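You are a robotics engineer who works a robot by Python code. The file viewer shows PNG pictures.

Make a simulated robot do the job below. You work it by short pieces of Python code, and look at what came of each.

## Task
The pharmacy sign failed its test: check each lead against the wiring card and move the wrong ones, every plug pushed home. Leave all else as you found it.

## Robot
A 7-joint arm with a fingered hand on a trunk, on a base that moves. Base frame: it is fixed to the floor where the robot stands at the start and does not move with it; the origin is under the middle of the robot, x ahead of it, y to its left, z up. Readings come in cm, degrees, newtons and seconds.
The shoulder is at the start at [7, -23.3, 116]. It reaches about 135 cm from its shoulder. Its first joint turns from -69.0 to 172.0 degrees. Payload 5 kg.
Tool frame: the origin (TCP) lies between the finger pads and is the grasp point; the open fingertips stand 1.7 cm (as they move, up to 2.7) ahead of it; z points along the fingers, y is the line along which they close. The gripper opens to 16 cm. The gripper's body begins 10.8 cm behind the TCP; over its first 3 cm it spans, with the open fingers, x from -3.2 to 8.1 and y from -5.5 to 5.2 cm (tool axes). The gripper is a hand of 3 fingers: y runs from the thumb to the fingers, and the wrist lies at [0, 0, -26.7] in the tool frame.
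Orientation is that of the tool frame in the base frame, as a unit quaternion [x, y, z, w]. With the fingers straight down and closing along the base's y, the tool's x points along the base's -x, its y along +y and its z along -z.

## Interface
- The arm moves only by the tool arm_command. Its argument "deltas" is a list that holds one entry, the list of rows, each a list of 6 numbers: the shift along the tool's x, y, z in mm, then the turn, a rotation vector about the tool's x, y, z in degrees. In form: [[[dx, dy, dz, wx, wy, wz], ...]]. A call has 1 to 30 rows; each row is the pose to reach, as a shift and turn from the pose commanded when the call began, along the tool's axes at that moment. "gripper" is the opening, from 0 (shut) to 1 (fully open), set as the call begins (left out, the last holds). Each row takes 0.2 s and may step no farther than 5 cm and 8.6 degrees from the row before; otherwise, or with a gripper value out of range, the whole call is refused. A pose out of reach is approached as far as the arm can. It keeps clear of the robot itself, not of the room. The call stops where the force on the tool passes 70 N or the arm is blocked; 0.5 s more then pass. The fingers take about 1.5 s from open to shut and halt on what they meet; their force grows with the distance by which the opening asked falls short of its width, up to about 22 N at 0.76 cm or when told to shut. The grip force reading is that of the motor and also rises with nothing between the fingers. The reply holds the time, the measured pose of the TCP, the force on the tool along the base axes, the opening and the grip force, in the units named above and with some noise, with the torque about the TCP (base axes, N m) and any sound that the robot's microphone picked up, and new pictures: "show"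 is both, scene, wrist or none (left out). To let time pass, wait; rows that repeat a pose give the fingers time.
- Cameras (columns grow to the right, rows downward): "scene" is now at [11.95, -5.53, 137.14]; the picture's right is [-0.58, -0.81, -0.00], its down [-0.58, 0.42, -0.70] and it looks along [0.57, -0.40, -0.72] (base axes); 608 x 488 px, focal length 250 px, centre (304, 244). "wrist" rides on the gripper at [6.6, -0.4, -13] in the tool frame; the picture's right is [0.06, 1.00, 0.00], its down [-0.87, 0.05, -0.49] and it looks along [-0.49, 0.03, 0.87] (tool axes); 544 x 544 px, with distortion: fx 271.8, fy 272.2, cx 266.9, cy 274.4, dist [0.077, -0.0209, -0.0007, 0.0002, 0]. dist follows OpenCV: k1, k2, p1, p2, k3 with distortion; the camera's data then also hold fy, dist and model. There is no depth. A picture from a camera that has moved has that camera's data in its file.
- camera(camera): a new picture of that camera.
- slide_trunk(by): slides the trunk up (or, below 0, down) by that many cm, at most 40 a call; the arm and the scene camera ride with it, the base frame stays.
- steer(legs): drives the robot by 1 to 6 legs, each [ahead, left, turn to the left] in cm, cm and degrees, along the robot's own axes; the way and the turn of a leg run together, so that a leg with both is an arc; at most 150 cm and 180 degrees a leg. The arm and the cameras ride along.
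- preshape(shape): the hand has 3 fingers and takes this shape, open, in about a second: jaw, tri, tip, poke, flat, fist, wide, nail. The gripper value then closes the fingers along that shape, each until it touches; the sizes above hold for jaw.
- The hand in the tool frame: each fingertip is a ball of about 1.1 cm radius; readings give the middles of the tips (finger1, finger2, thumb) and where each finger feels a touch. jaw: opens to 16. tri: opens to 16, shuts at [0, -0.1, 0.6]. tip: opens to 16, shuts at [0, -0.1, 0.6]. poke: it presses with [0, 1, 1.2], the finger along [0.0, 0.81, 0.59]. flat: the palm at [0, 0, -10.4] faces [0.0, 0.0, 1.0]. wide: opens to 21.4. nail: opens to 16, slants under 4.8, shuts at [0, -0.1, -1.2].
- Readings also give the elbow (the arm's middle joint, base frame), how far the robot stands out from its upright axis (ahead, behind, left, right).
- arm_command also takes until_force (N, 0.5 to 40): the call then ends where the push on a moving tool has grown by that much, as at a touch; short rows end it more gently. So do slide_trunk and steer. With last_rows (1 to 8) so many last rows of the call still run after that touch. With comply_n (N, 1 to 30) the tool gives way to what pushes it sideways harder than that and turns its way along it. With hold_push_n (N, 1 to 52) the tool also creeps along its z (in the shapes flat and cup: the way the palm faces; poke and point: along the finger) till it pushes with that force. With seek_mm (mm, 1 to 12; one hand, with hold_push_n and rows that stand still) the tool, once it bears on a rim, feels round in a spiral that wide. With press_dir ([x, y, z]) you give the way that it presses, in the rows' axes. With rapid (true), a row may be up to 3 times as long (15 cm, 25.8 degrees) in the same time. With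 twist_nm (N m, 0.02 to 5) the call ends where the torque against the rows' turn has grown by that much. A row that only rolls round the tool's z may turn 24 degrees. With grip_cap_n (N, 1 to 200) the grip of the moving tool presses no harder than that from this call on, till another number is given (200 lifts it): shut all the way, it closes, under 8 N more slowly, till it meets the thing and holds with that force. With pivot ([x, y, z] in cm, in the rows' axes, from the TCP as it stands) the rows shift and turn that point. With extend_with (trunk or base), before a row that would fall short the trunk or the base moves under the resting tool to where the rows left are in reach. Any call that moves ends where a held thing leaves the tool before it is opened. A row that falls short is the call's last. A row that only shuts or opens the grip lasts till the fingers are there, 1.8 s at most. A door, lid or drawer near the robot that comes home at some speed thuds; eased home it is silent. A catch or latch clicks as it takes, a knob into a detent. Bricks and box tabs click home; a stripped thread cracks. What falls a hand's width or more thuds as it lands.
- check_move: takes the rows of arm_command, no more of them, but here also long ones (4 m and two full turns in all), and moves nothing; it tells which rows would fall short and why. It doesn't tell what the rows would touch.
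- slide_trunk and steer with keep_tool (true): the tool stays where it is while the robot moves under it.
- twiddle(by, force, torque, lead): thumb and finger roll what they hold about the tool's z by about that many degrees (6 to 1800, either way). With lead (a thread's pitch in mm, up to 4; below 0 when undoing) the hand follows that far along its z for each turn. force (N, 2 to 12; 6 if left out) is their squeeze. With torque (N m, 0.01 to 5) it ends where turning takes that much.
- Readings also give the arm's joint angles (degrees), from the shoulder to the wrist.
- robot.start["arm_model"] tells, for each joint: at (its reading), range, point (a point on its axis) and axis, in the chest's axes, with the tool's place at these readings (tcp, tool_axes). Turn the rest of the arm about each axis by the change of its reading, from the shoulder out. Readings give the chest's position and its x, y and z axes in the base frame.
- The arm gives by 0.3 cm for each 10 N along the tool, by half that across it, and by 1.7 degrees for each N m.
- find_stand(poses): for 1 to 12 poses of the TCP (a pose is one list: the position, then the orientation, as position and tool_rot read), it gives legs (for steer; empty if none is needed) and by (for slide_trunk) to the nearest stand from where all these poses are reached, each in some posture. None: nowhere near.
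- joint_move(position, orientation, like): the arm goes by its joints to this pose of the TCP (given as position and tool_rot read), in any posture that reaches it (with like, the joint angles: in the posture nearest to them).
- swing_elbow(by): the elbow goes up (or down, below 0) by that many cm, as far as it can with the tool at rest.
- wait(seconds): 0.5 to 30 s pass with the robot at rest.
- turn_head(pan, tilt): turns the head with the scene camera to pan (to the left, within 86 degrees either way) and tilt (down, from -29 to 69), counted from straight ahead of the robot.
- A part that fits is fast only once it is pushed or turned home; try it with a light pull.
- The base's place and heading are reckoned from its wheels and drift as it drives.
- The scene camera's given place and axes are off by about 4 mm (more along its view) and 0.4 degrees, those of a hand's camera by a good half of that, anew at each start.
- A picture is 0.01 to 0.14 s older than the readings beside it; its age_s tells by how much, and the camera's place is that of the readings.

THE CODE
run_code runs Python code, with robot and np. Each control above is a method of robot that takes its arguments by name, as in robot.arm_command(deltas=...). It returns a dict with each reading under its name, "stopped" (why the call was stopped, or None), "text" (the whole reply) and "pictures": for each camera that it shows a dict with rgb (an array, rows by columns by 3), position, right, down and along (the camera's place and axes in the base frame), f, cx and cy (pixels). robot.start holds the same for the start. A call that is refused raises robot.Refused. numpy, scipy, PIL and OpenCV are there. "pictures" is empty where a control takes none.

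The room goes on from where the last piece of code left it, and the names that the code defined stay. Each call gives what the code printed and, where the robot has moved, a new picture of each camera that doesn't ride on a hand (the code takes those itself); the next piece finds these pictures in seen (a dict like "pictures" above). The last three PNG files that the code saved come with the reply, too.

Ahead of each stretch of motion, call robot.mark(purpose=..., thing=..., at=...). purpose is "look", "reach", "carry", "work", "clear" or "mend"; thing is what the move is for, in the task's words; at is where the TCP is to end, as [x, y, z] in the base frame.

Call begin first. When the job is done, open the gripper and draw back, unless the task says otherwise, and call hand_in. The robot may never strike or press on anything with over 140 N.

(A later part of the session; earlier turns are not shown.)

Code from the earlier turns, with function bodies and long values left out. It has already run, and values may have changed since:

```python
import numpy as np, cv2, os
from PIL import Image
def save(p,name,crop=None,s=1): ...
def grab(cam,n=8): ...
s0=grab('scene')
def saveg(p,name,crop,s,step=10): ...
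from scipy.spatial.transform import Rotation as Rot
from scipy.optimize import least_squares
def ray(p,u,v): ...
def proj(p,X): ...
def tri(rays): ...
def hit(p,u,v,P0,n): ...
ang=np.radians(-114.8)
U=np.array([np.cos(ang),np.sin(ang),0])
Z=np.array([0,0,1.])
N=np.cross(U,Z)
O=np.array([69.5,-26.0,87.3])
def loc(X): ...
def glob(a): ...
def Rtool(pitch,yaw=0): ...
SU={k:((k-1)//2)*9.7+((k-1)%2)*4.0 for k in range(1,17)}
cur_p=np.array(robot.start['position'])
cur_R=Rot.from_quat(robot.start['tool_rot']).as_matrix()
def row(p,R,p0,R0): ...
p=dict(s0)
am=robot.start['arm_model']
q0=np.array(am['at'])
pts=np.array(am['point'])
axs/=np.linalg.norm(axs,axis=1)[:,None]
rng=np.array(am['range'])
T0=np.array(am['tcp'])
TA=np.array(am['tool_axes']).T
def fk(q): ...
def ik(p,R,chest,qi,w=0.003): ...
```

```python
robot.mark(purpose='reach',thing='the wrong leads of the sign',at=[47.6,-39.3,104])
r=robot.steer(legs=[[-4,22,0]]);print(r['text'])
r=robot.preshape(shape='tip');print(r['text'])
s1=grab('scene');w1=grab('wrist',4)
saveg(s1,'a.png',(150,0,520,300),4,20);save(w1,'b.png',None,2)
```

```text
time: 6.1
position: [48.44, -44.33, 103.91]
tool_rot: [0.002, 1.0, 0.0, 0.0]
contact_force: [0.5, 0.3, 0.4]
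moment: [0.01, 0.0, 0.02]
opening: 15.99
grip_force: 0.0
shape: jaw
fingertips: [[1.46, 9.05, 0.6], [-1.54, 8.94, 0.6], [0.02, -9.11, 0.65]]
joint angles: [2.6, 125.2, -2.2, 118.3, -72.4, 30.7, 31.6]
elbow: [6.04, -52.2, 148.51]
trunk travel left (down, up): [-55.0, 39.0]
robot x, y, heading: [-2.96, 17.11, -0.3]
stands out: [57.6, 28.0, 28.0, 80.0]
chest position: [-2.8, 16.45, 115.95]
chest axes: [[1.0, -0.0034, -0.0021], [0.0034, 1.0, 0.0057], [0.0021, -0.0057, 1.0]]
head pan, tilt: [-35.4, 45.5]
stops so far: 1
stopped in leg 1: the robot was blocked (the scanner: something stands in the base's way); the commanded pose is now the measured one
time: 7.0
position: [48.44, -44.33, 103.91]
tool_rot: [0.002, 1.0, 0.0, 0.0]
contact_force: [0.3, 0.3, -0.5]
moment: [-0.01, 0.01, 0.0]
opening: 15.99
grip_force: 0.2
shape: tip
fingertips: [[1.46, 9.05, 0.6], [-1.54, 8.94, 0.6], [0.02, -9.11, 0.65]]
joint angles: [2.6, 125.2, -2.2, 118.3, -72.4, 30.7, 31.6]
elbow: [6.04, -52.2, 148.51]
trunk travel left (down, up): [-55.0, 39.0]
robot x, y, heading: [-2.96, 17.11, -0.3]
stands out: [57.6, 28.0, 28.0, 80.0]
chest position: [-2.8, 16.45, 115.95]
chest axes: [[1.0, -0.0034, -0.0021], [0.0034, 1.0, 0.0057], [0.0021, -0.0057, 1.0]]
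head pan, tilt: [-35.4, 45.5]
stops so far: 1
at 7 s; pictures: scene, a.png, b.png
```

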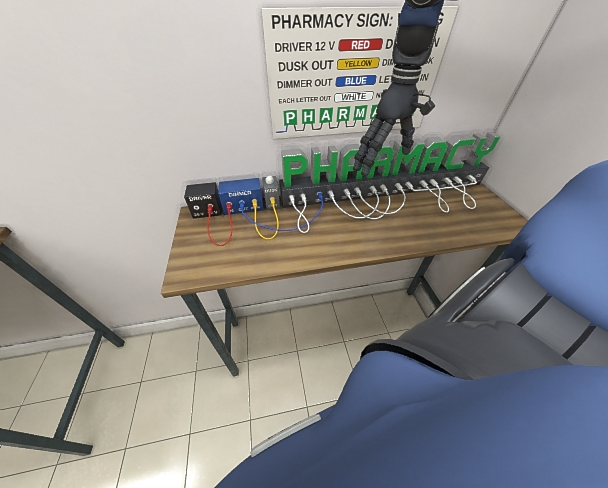

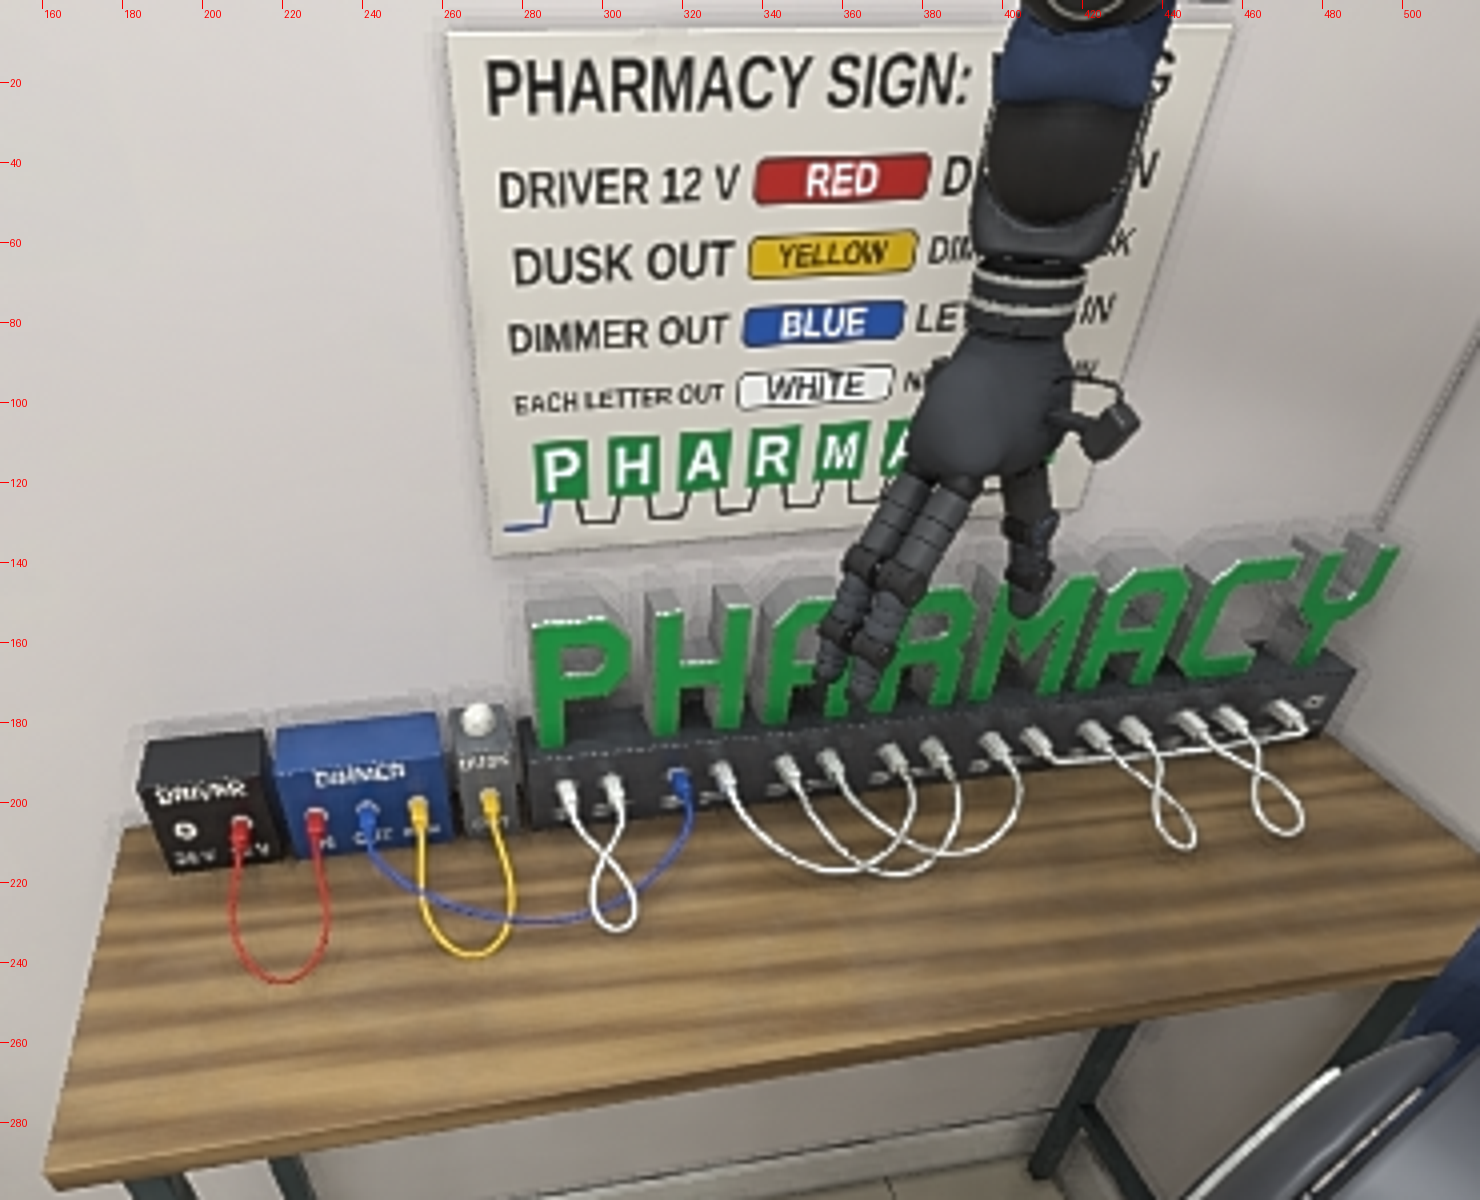

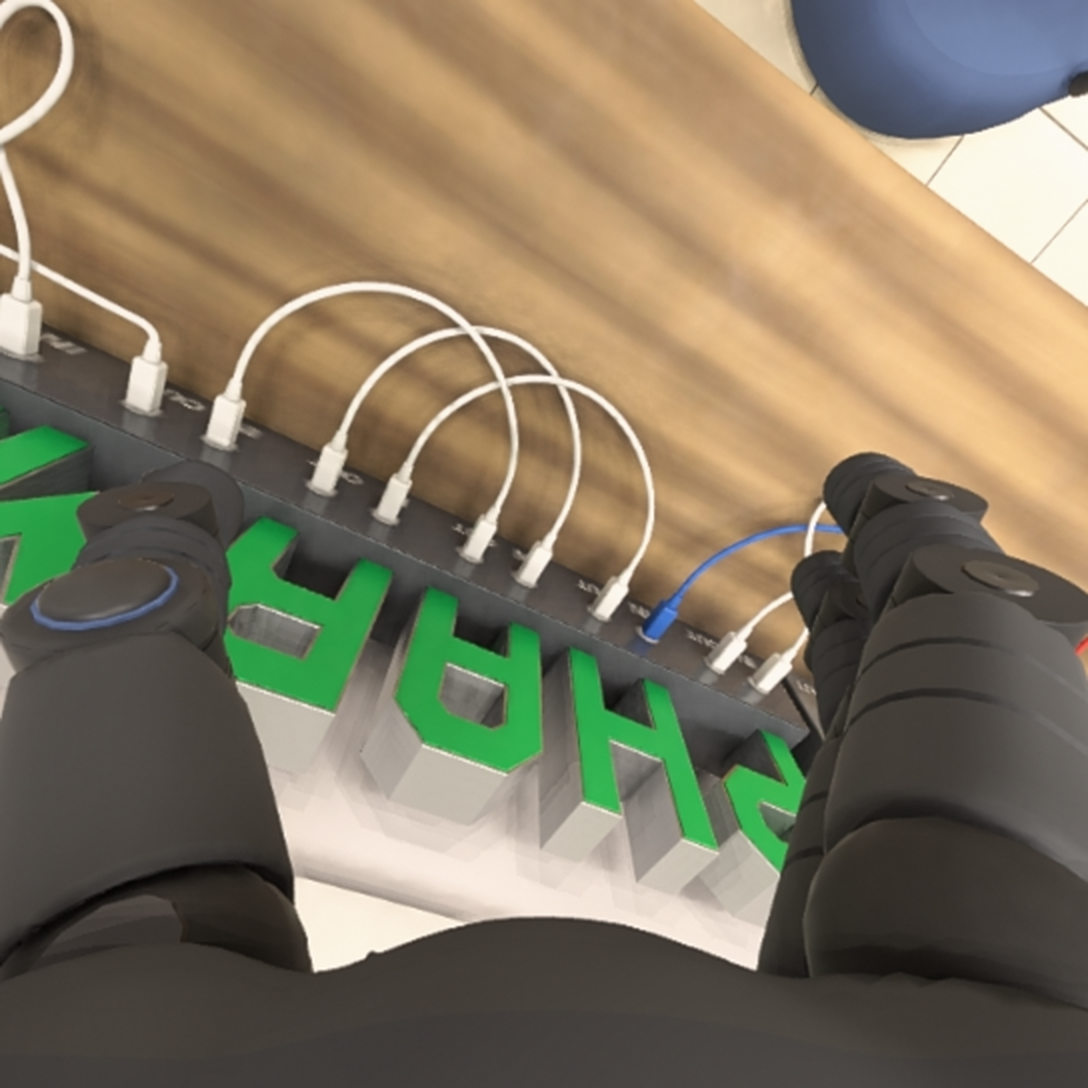

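```python
from PIL import ImageDraw
from scipy.spatial.transform import Slerp
from scipy.ndimage import gaussian_filter1d
def over(p,name,crop,s,marks=(),lines=(),step=20):
    saveg(p,name,crop,s,step); im=Image.open(name); d=ImageDraw.Draw(im)
    tr=lambda q:((q[0]+.5-crop[0])*s,(q[1]+.5-crop[1])*s)
    for X in marks:
        x,y=tr(proj(p,X)[0]); d.line([(x-6,y),(x+6,y)],fill=(255,0,255)); d.line([(x,y-6),(x,y+6)],fill=(255,0,255))
    for a,b in lines: d.line([tr(proj(p,a)[0]),tr(proj(p,b)[0])],fill=(255,0,0))
    im.save(name)
over(w1,'a.png',(0,130,440,380),3.5,[glob([SU[k],n,0]) for k in range(1,12) for n in (0,2.6)])
over(s1,'b.png',(270,150,500,240),6.5,[glob([SU[k],0,0]) for k in range(1,17)])
last=r
cmd_p=np.array(r['position'],float); cmd_R=Rot.from_quat(r['tool_rot']).as_matrix()
def pose(r): return np.array(r['position'],float),Rot.from_quat(r['tool_rot']).as_matrix()
def brief(r):
    p,R=pose(r); f=np.array(r['contact_force'])
    print('t',r['time'],'tcp',loc(p),'cmd',loc(cmd_p),'F(u,n,z)',np.array([f@U,f@N,f[2]]),'open',r['opening'],'grip',r['grip_force'],'elbow',loc(r['elbow']),'stop',r['stopped'])
    std=('time','position','tool_rot','contact_force','moment','opening','grip_force','shape','elbow','trunk travel','robot x','stands out','chest','head pan','stops so')
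    for l in r['text'].split('\n'):
        if not l.startswith(std): print('    ',l)
def send(poses,**kw):
    global cmd_p,cmd_R,last
    rows=[row(p,R,cmd_p,cmd_R) for p,R in poses]
    r=robot.arm_command(deltas=[[list(map(float,x)) for x in rows]],**kw); last=r
    if r['stopped'] or 'commanded pose is now' in r['text']: cmd_p,cmd_R=pose(r)
    else: cmd_p,cmd_R=np.array(poses[-1][0]),poses[-1][1]
    brief(r); return r
def path(wps,R1=None,v=12,w=25,rnd=1.0,nmin=3):
    """wps in the sign frame; rounded corners, eased speed"""
    R1=cmd_R if R1 is None else R1
    Pp=np.array([cmd_p]+[glob(a) for a in wps]); seg=np.linalg.norm(np.diff(Pp,axis=0),axis=1); s=np.r_[0,np.cumsum(seg)]; L=max(s[-1],1e-6)
    m=400; ss=np.linspace(0,L,m); Q=np.stack([np.interp(ss,s,Pp[:,i]) for i in range(3)],1)
    if len(wps)>1 and rnd>0:
        sg=min(rnd/(L/m),m/4); E=np.r_[2*Q[0]-Q[:0:-1],Q,2*Q[-1]-Q[-2::-1]]; Q=gaussian_filter1d(E,sg,axis=0)[m-1:2*m-1]
    a=np.degrees(Rot.from_matrix(cmd_R.T@R1).magnitude())
    n=int(min(30,max(nmin,np.ceil(max(L/v,a/w)/0.2))))
    t=np.arange(1,n+1)/n; e=0.35*t+0.65*(3*t*t-2*t**3)
    sl=Slerp([0,1],Rot.from_matrix([cmd_R,R1])); e=np.clip(e,0,1)
    return [(np.array([np.interp(x*(m-1),np.arange(m),Q[:,i]) for i in range(3)]),sl(x).as_matrix()) for x in e]
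print(loc(cmd_p))
```

```text
[25.47 11.43 16.61]
at 7 s; pictures: a.png, b.png
```

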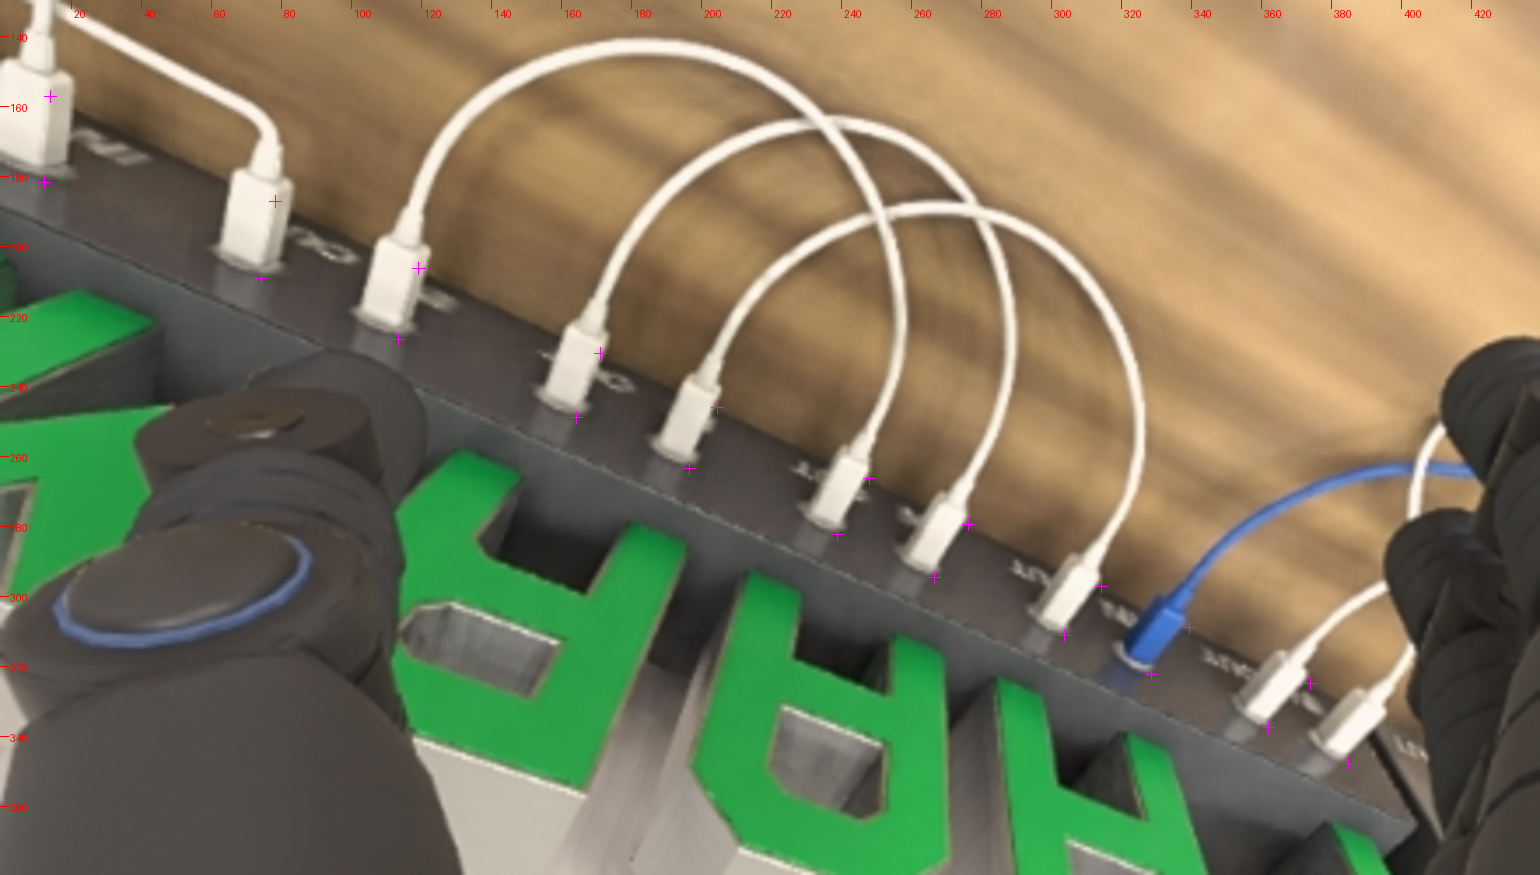

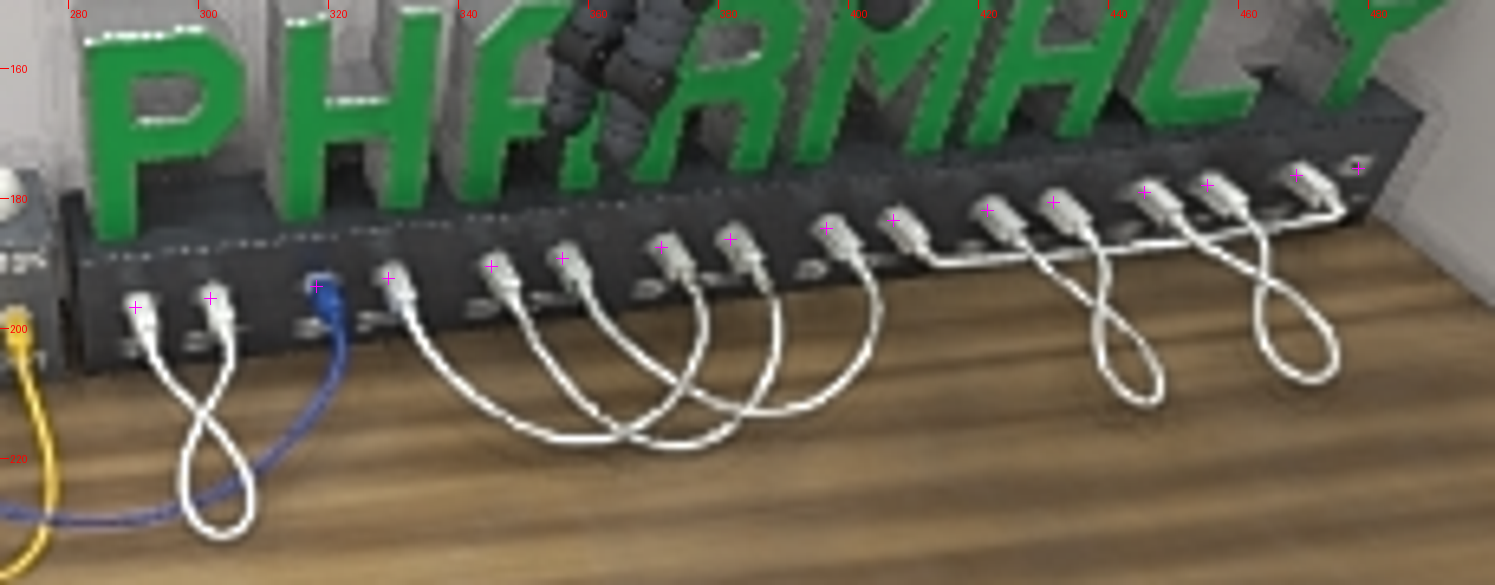

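```python
RW=Rtool(30)
robot.mark(purpose='reach',thing='blue lead plug in H IN',at=list(map(float,glob([SU[3],2,0]))))
r=send(path([[SU[3],7,8]],RW,v=10,w=20),gripper=0.13)
w2=grab('wrist',4)
over(w2,'a.png',(0,0,544,544),2.6,[glob([SU[k],n,0]) for k in range(1,12) for n in (0,2.6)])
```

```text
t 10.0 tcp [9.72 7.07 8.15] cmd [9.7 7.  8. ] F(u,n,z) [ 0.41 -0.3   0.4 ] open 2.15 grip 0.1 elbow [45.12 37.57 59.78] stop None
     fingertips: [[1.44, 2.08, 0.59], [-1.42, 2.03, 0.61], [-0.01, -2.19, 0.54]]
     joint angles: [-16.1, 126.0, 12.2, 136.3, -56.9, -11.9, 85.1]
     joints allow a turn about the tool's z of: [80.0, -250.0]
at 10 s; pictures: scene, a.png
```

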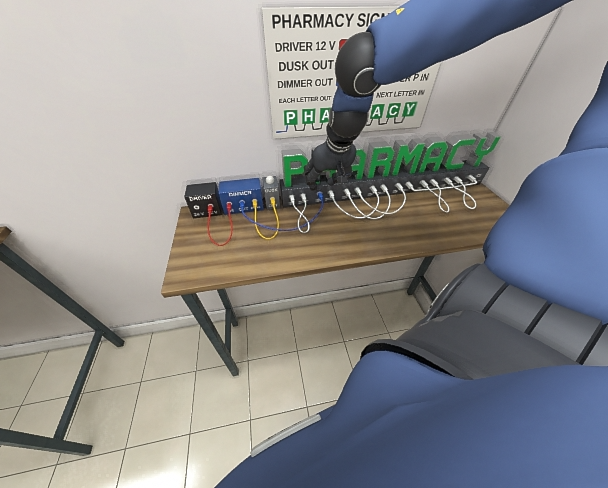

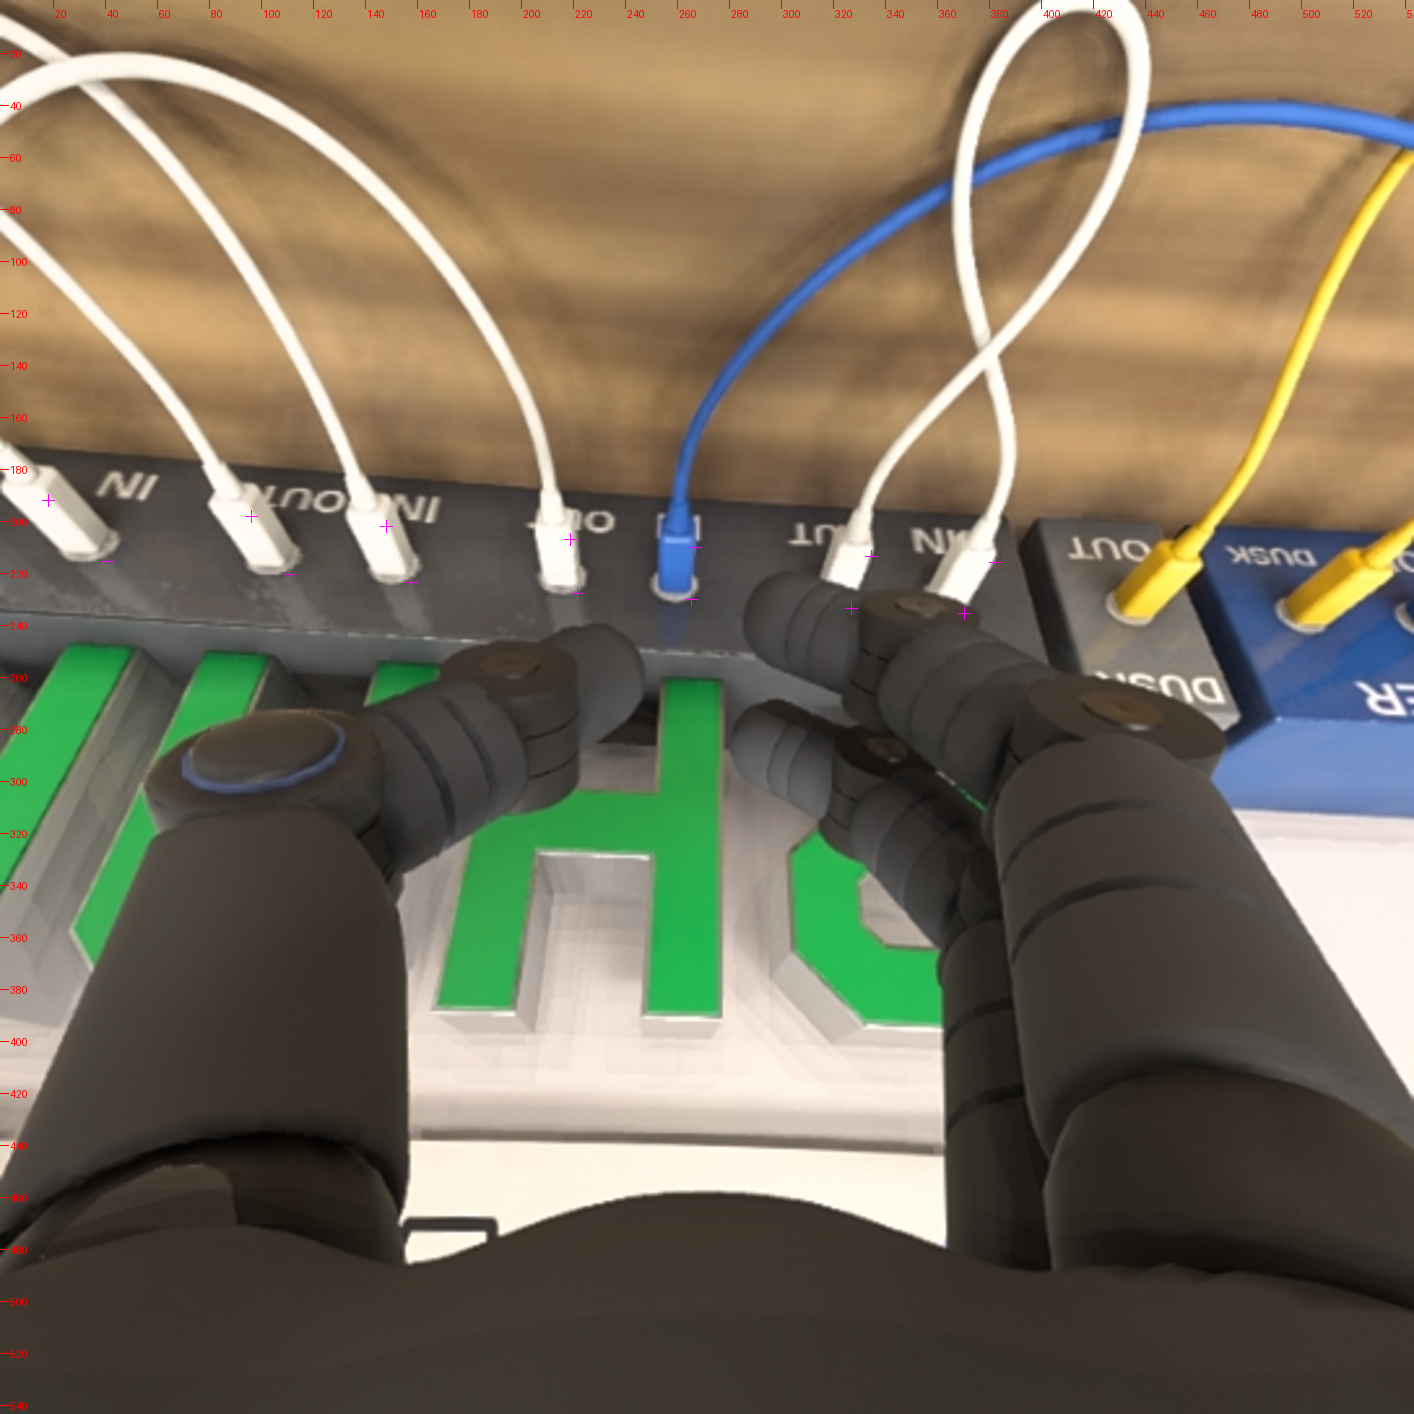

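```python
w2=grab('wrist',8); r2=last
saveg(w2,'a.png',(120,170,280,250),9.5,10)
saveg(w2,'b.png',(300,170,544,270),6.2,10)
saveg(w2,'c.png',(0,0,130,230),6,10)
```

```text
at 10 s; pictures: a.png, b.png, c.png
```

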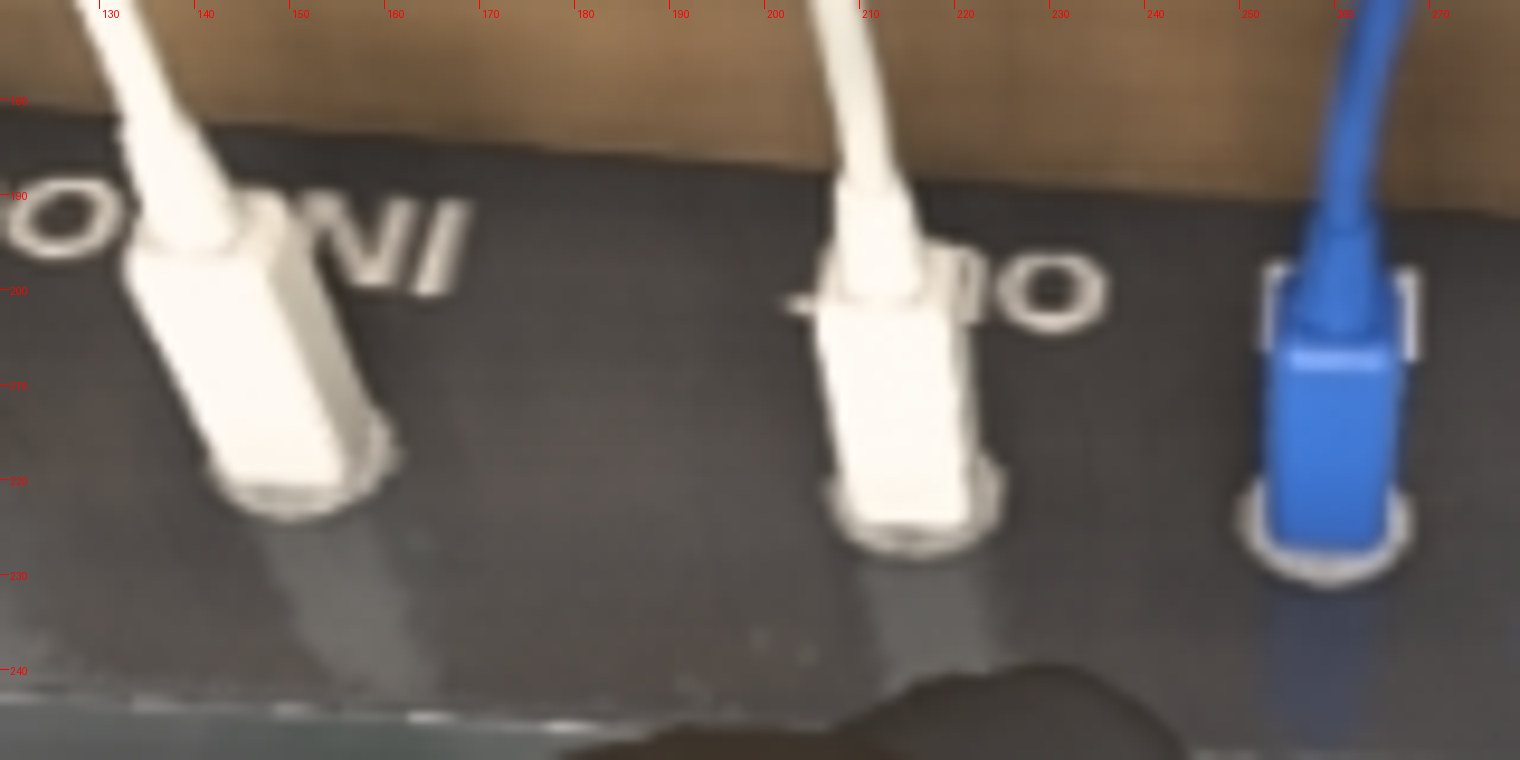

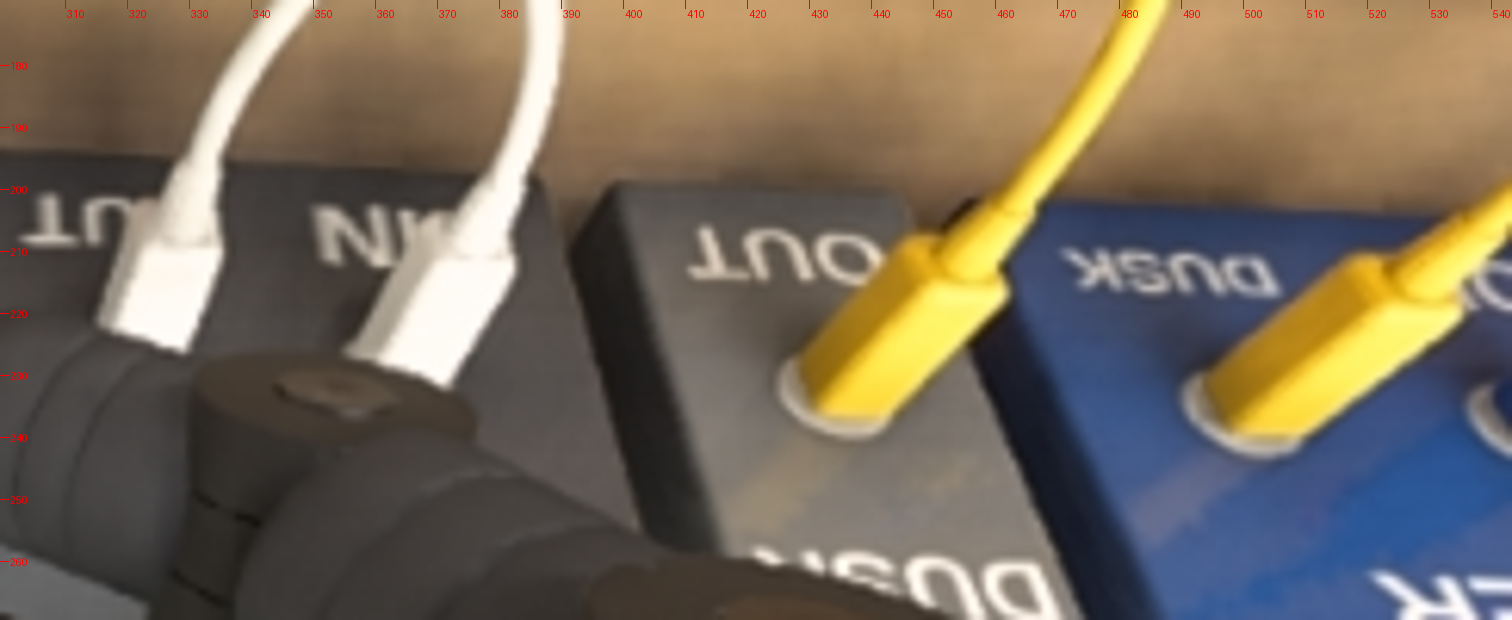

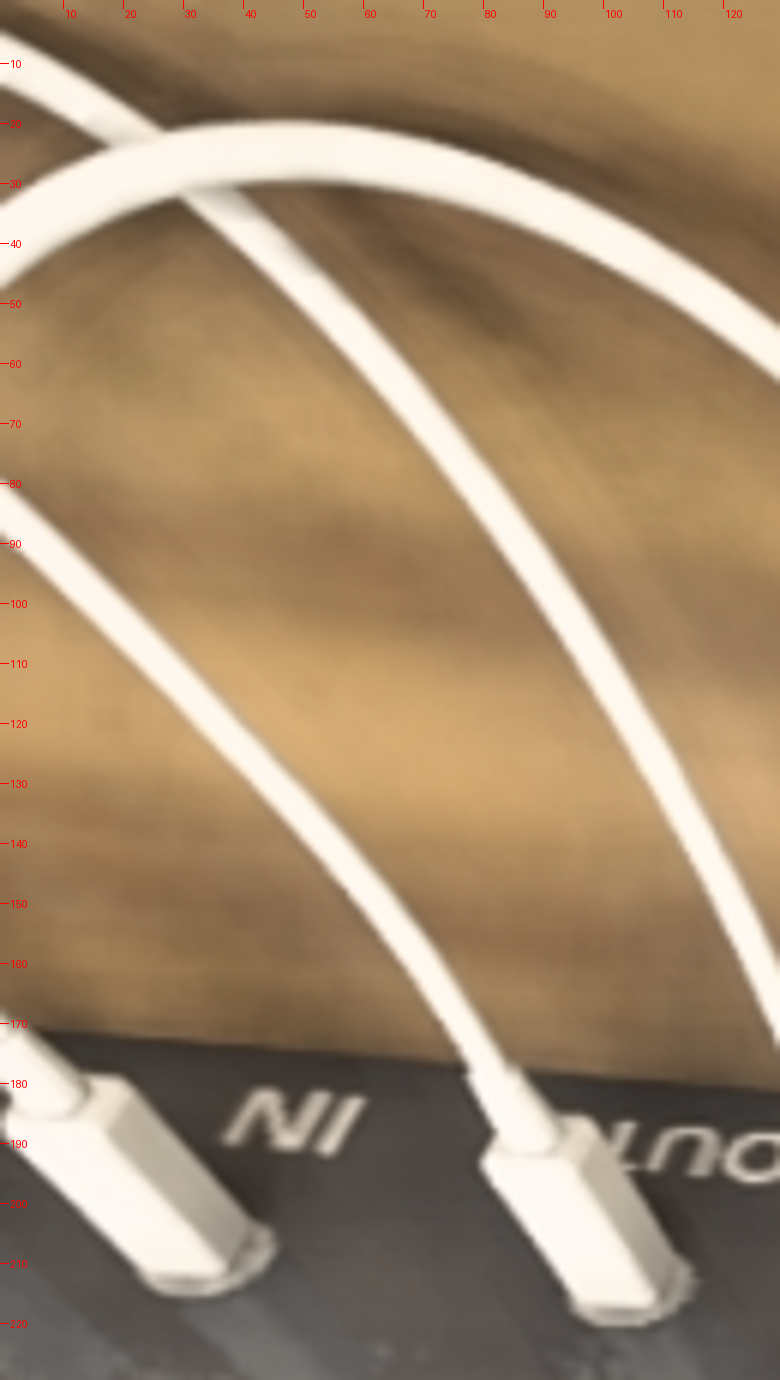

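```python
saveg(w1,'a.png',(50,160,215,275),9,10)
saveg(w1,'b.png',(220,245,400,360),8.5,10)
saveg(s1,'c.png',(440,130,540,230),12,10)
```

```text
at 10 s; pictures: a.png, b.png, c.png
```

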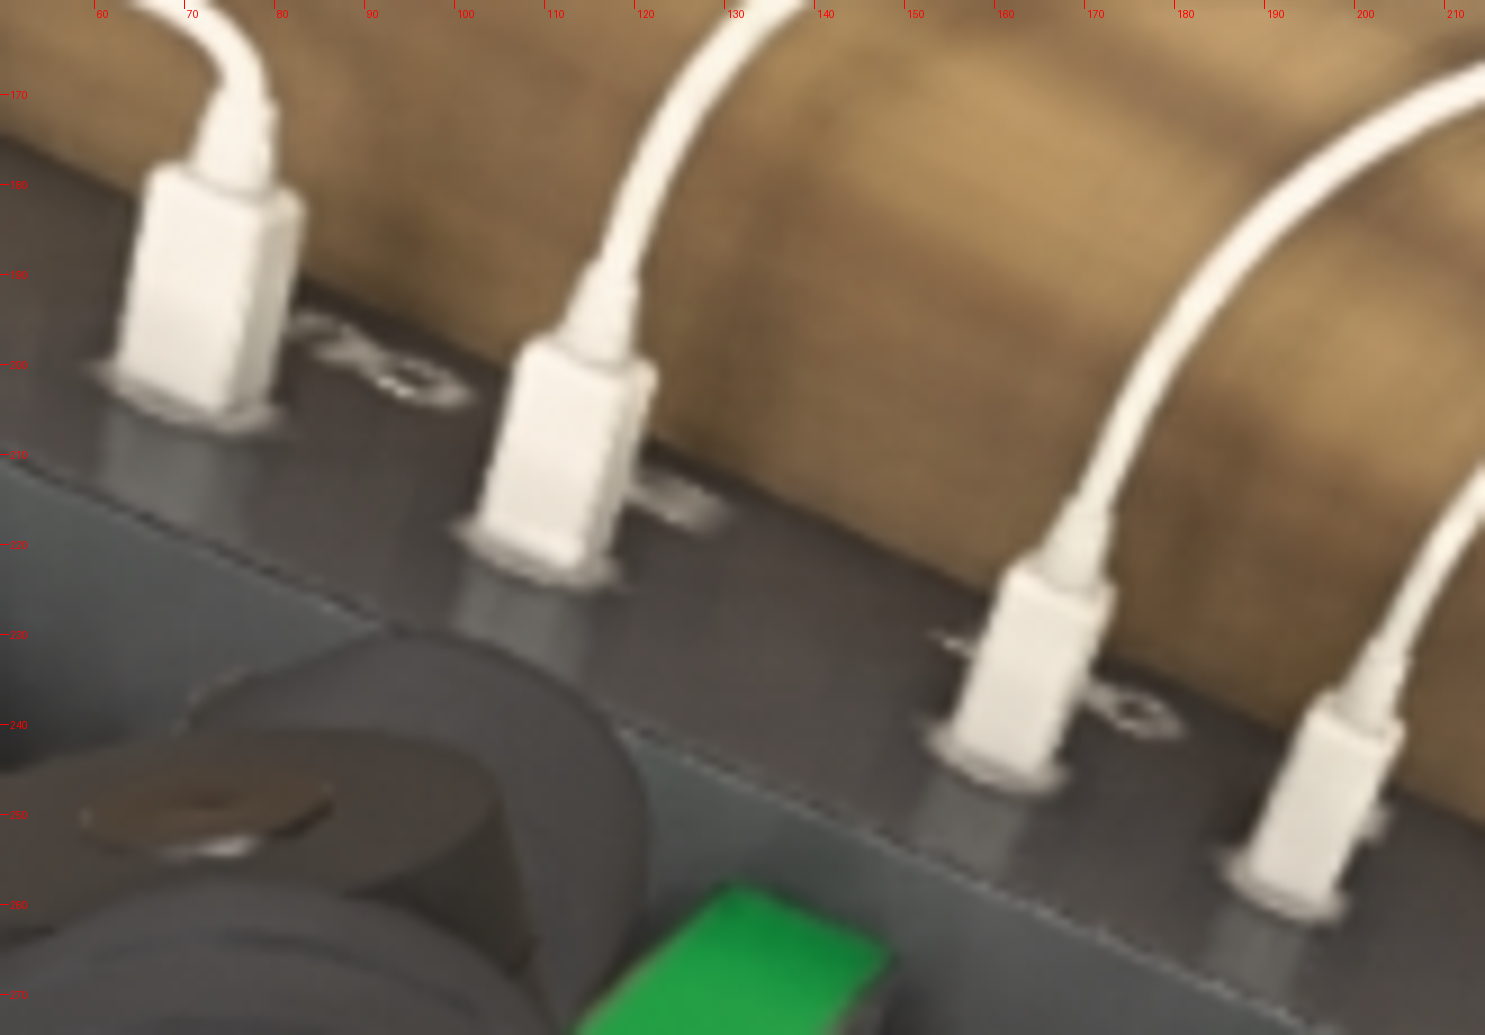

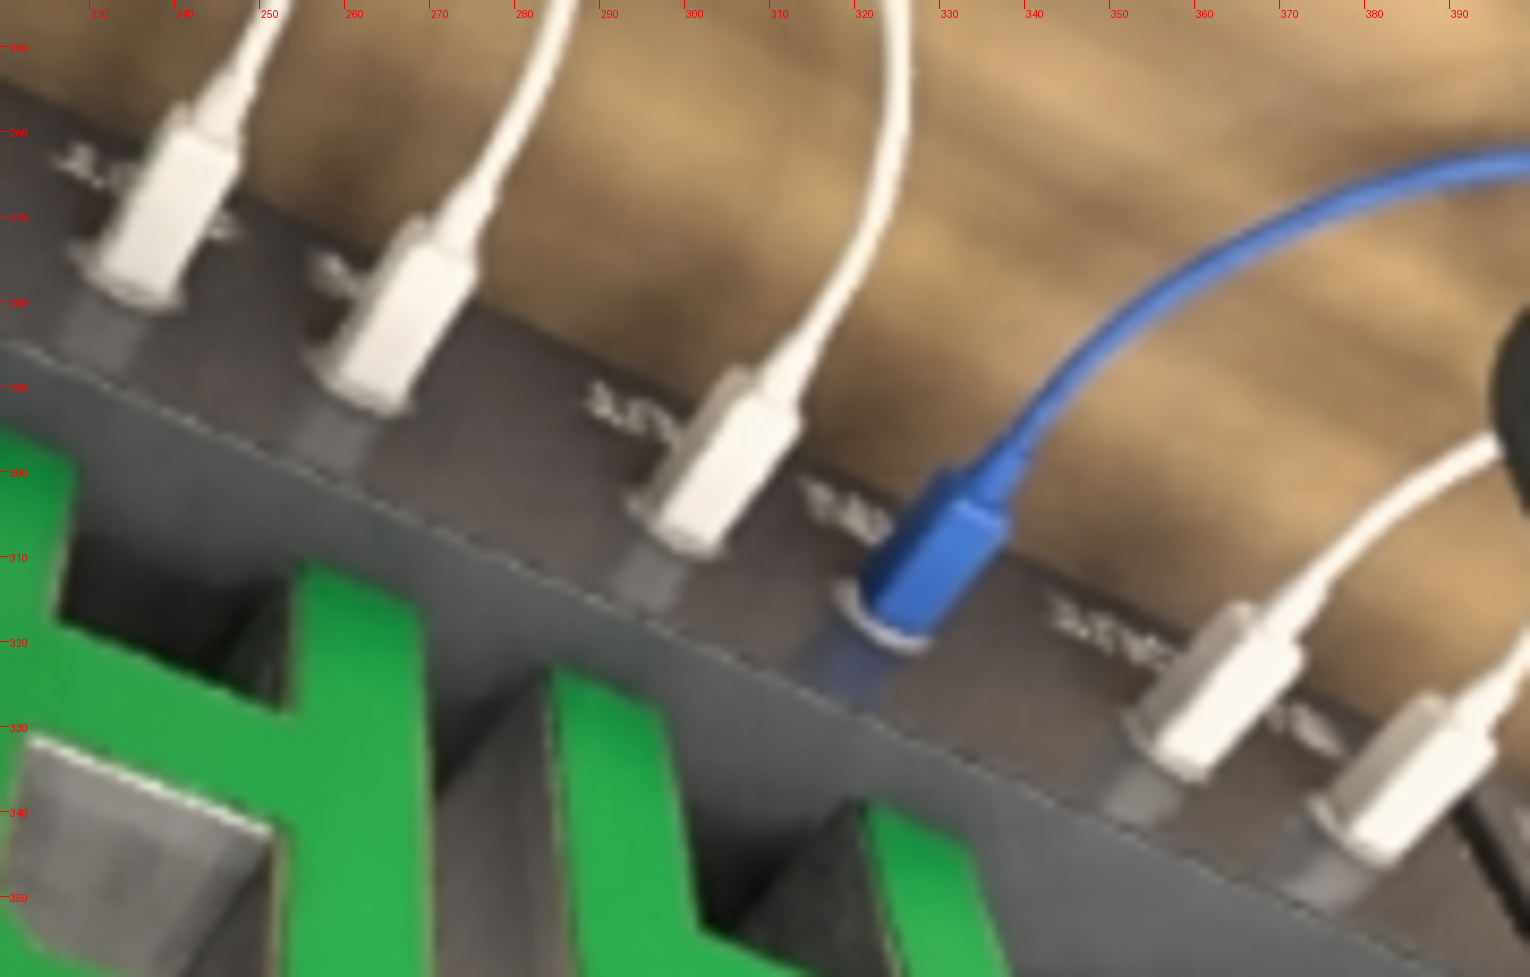

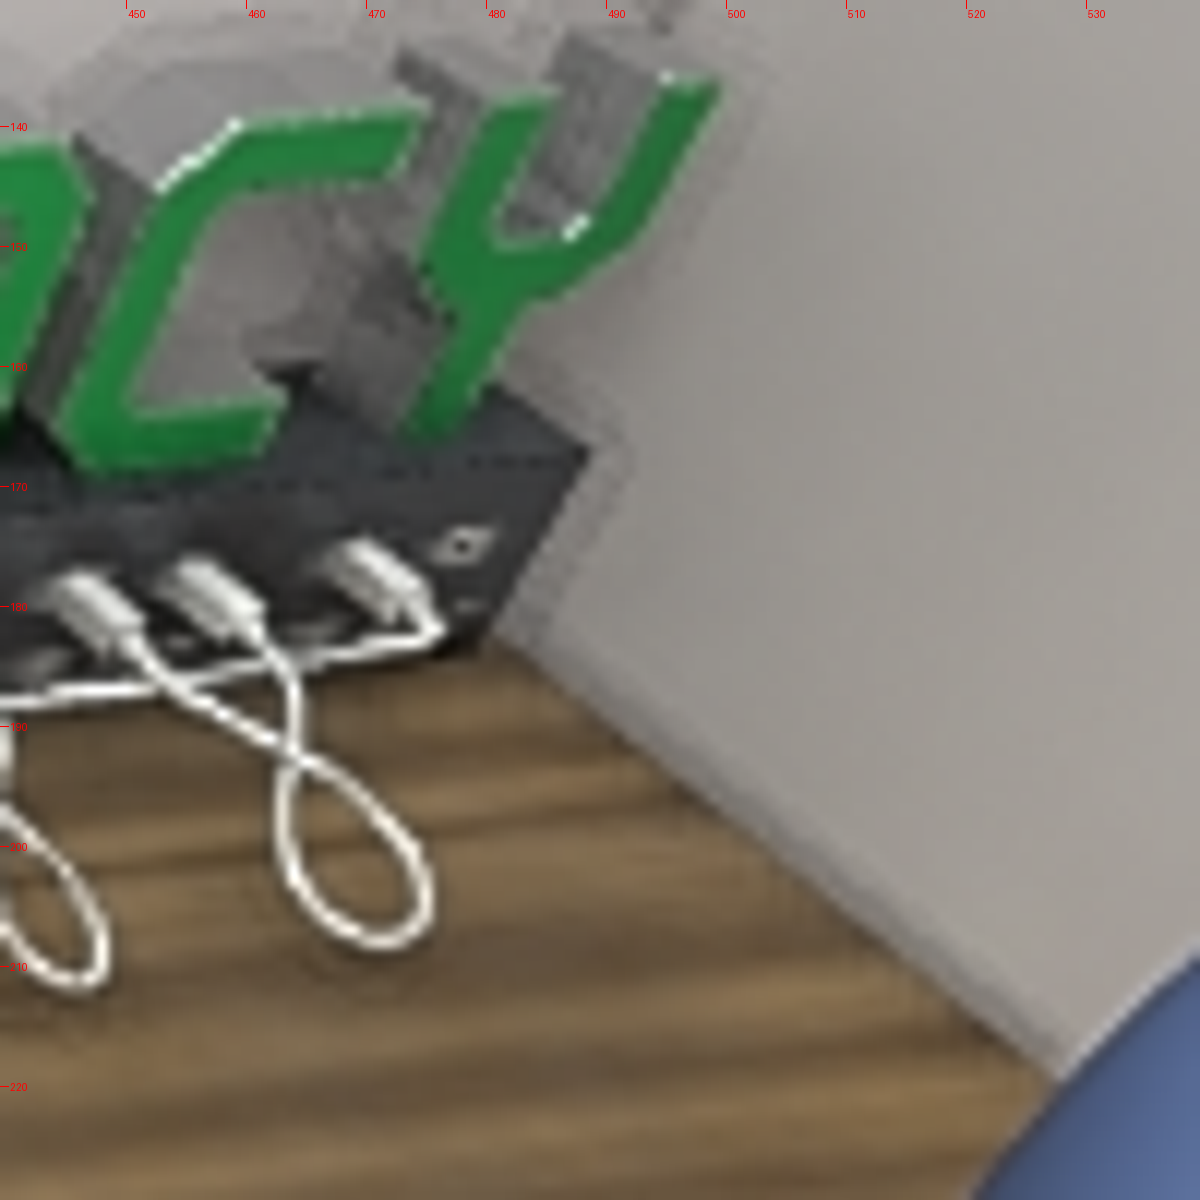

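```python
def px(crop,s,q): return np.array([crop[0]+q[0]/s-.5,crop[1]+q[1]/s-.5])
obs=[]
def add(p,crop,s,dic):
    for k,qs in dic.items():
        for kind,q in zip('frs',qs):
            if q is not None: obs.append((p,k,kind,px(crop,s,q)))
add(w1,(50,160),9,{10:((175,395),(205,180),(245,92)),9:((528,555),(570,357),(618,268)),8:((990,760),(1045,583),(1093,505)),7:((1280,892),(1347,720),(1392,648))})
add(w1,(220,245),8.5,{6:((138,288),(205,140),(238,85)),5:((373,395),(447,255),(480,188)),4:((692,541),(775,412),(805,345)),3:((897,628),(983,510),(1018,448)),2:((1183,765),(1277,648),(1318,578)),1:((1375,850),(1473,735),(1510,665))})
add(w2,(120,170),9.5,{3:((1328,550),(1336,352),(1346,215)),4:((903,524),(884,307),(870,183)),5:((282,485),(192,262),(155,122))})
add(w2,(0,0),6,{6:((615,1306),(530,1162),(495,1075)),7:((183,1275),(57,1120),None)})
add(w2,(300,170),6.2,{2:(None,(178,250),(200,160)),1:(None,(475,262),(508,182))})
def frame(x):
    u=np.array([np.cos(x[3]),np.sin(x[3]),0]); return x[:3],u,np.cross(u,Z)
def res(x):
    o,u,n=frame(x);out=[]
    for p,k,kind,q in obs:
        su=((k-1)//2)*x[4]+((k-1)%2)*x[5]
        nn,hh={'f':(0.05,.6),'r':(x[6],.57),'s':(x[7],0)}[kind]
        out.append(proj(p,o+su*u+nn*n+hh*Z)[0]-q)
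    return np.ravel(out)
s=least_squares(res,np.r_[O,ang,9.7,4,2.6,3.6]);x=s.x
print(loc(x[:3]),np.degrees(x[3]),x[4:],np.sqrt(np.mean(s.fun**2)))
print(s.fun.reshape(-1,2).T)
def circ(p,X,rad):
    d=X-p['position'];D=np.linalg.norm(d);d/=D;a=np.cross(d,[0,0,1]);a/=np.linalg.norm(a);b=np.cross(d,a)
    t=np.linspace(0,2*np.pi,33);Q=[X+rad*(a*np.cos(i)+b*np.sin(i)) for i in t];return list(zip(Q[:-1],Q[1:]))
pp,RR=pose(r2)
L=[]
for t in r2['fingertips']: L+=circ(w2,pp+RR@np.array(t),1.1)
p=dict(w2); p['rgb']=255*(w2['rgb']/255)**0.6
over(p,'a.png',(150,200,400,340),6,[],L,10)
print(RR.T@(w2['position']-pp),RR.T@w2['right'],RR.T@w2['along'])
```

```text
[ 0.57  0.06 -0.81] -114.99608568521036 [9.75 3.99 2.7  3.71] 0.6532062493368821
[[-1.08 -0.1   0.52 -0.65  0.33 -0.23 -0.27  0.83 -0.1   0.01  0.65 -0.17 -0.86  0.4   0.44 -0.79  0.28  0.17 -0.69  0.15  0.2  -0.15  0.86  0.21  0.2   1.01
  -0.51  0.17  0.97 -0.17 -0.37 -0.18 -0.51  0.61 -0.85 -0.03  0.68 -0.32  0.8   0.66 -0.97  0.5   1.12 -1.9   0.35 -0.56 -0.02 -1.35]
 [-0.37  0.71  0.4  -0.36  0.48  0.66  0.08  0.61  0.07  0.04  1.19  0.27 -0.27  0.63 -1.45 -0.32  0.49  0.04 -0.43  0.18 -0.01  0.55  0.54 -0.08 -0.07  0.68
   1.2   0.22  1.29  1.94 -0.37 -0.82 -0.74 -0.36  0.7  -0.83 -0.64  0.09 -0.23 -0.59 -0.14 -1.1  -0.59  0.48 -0.06  0.31  0.44 -0.75]]
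[  6.72  -0.43 -13.24] [0.06 1.   0.  ] [-0.49  0.03  0.87]
at 10 s; pictures: a.png
```

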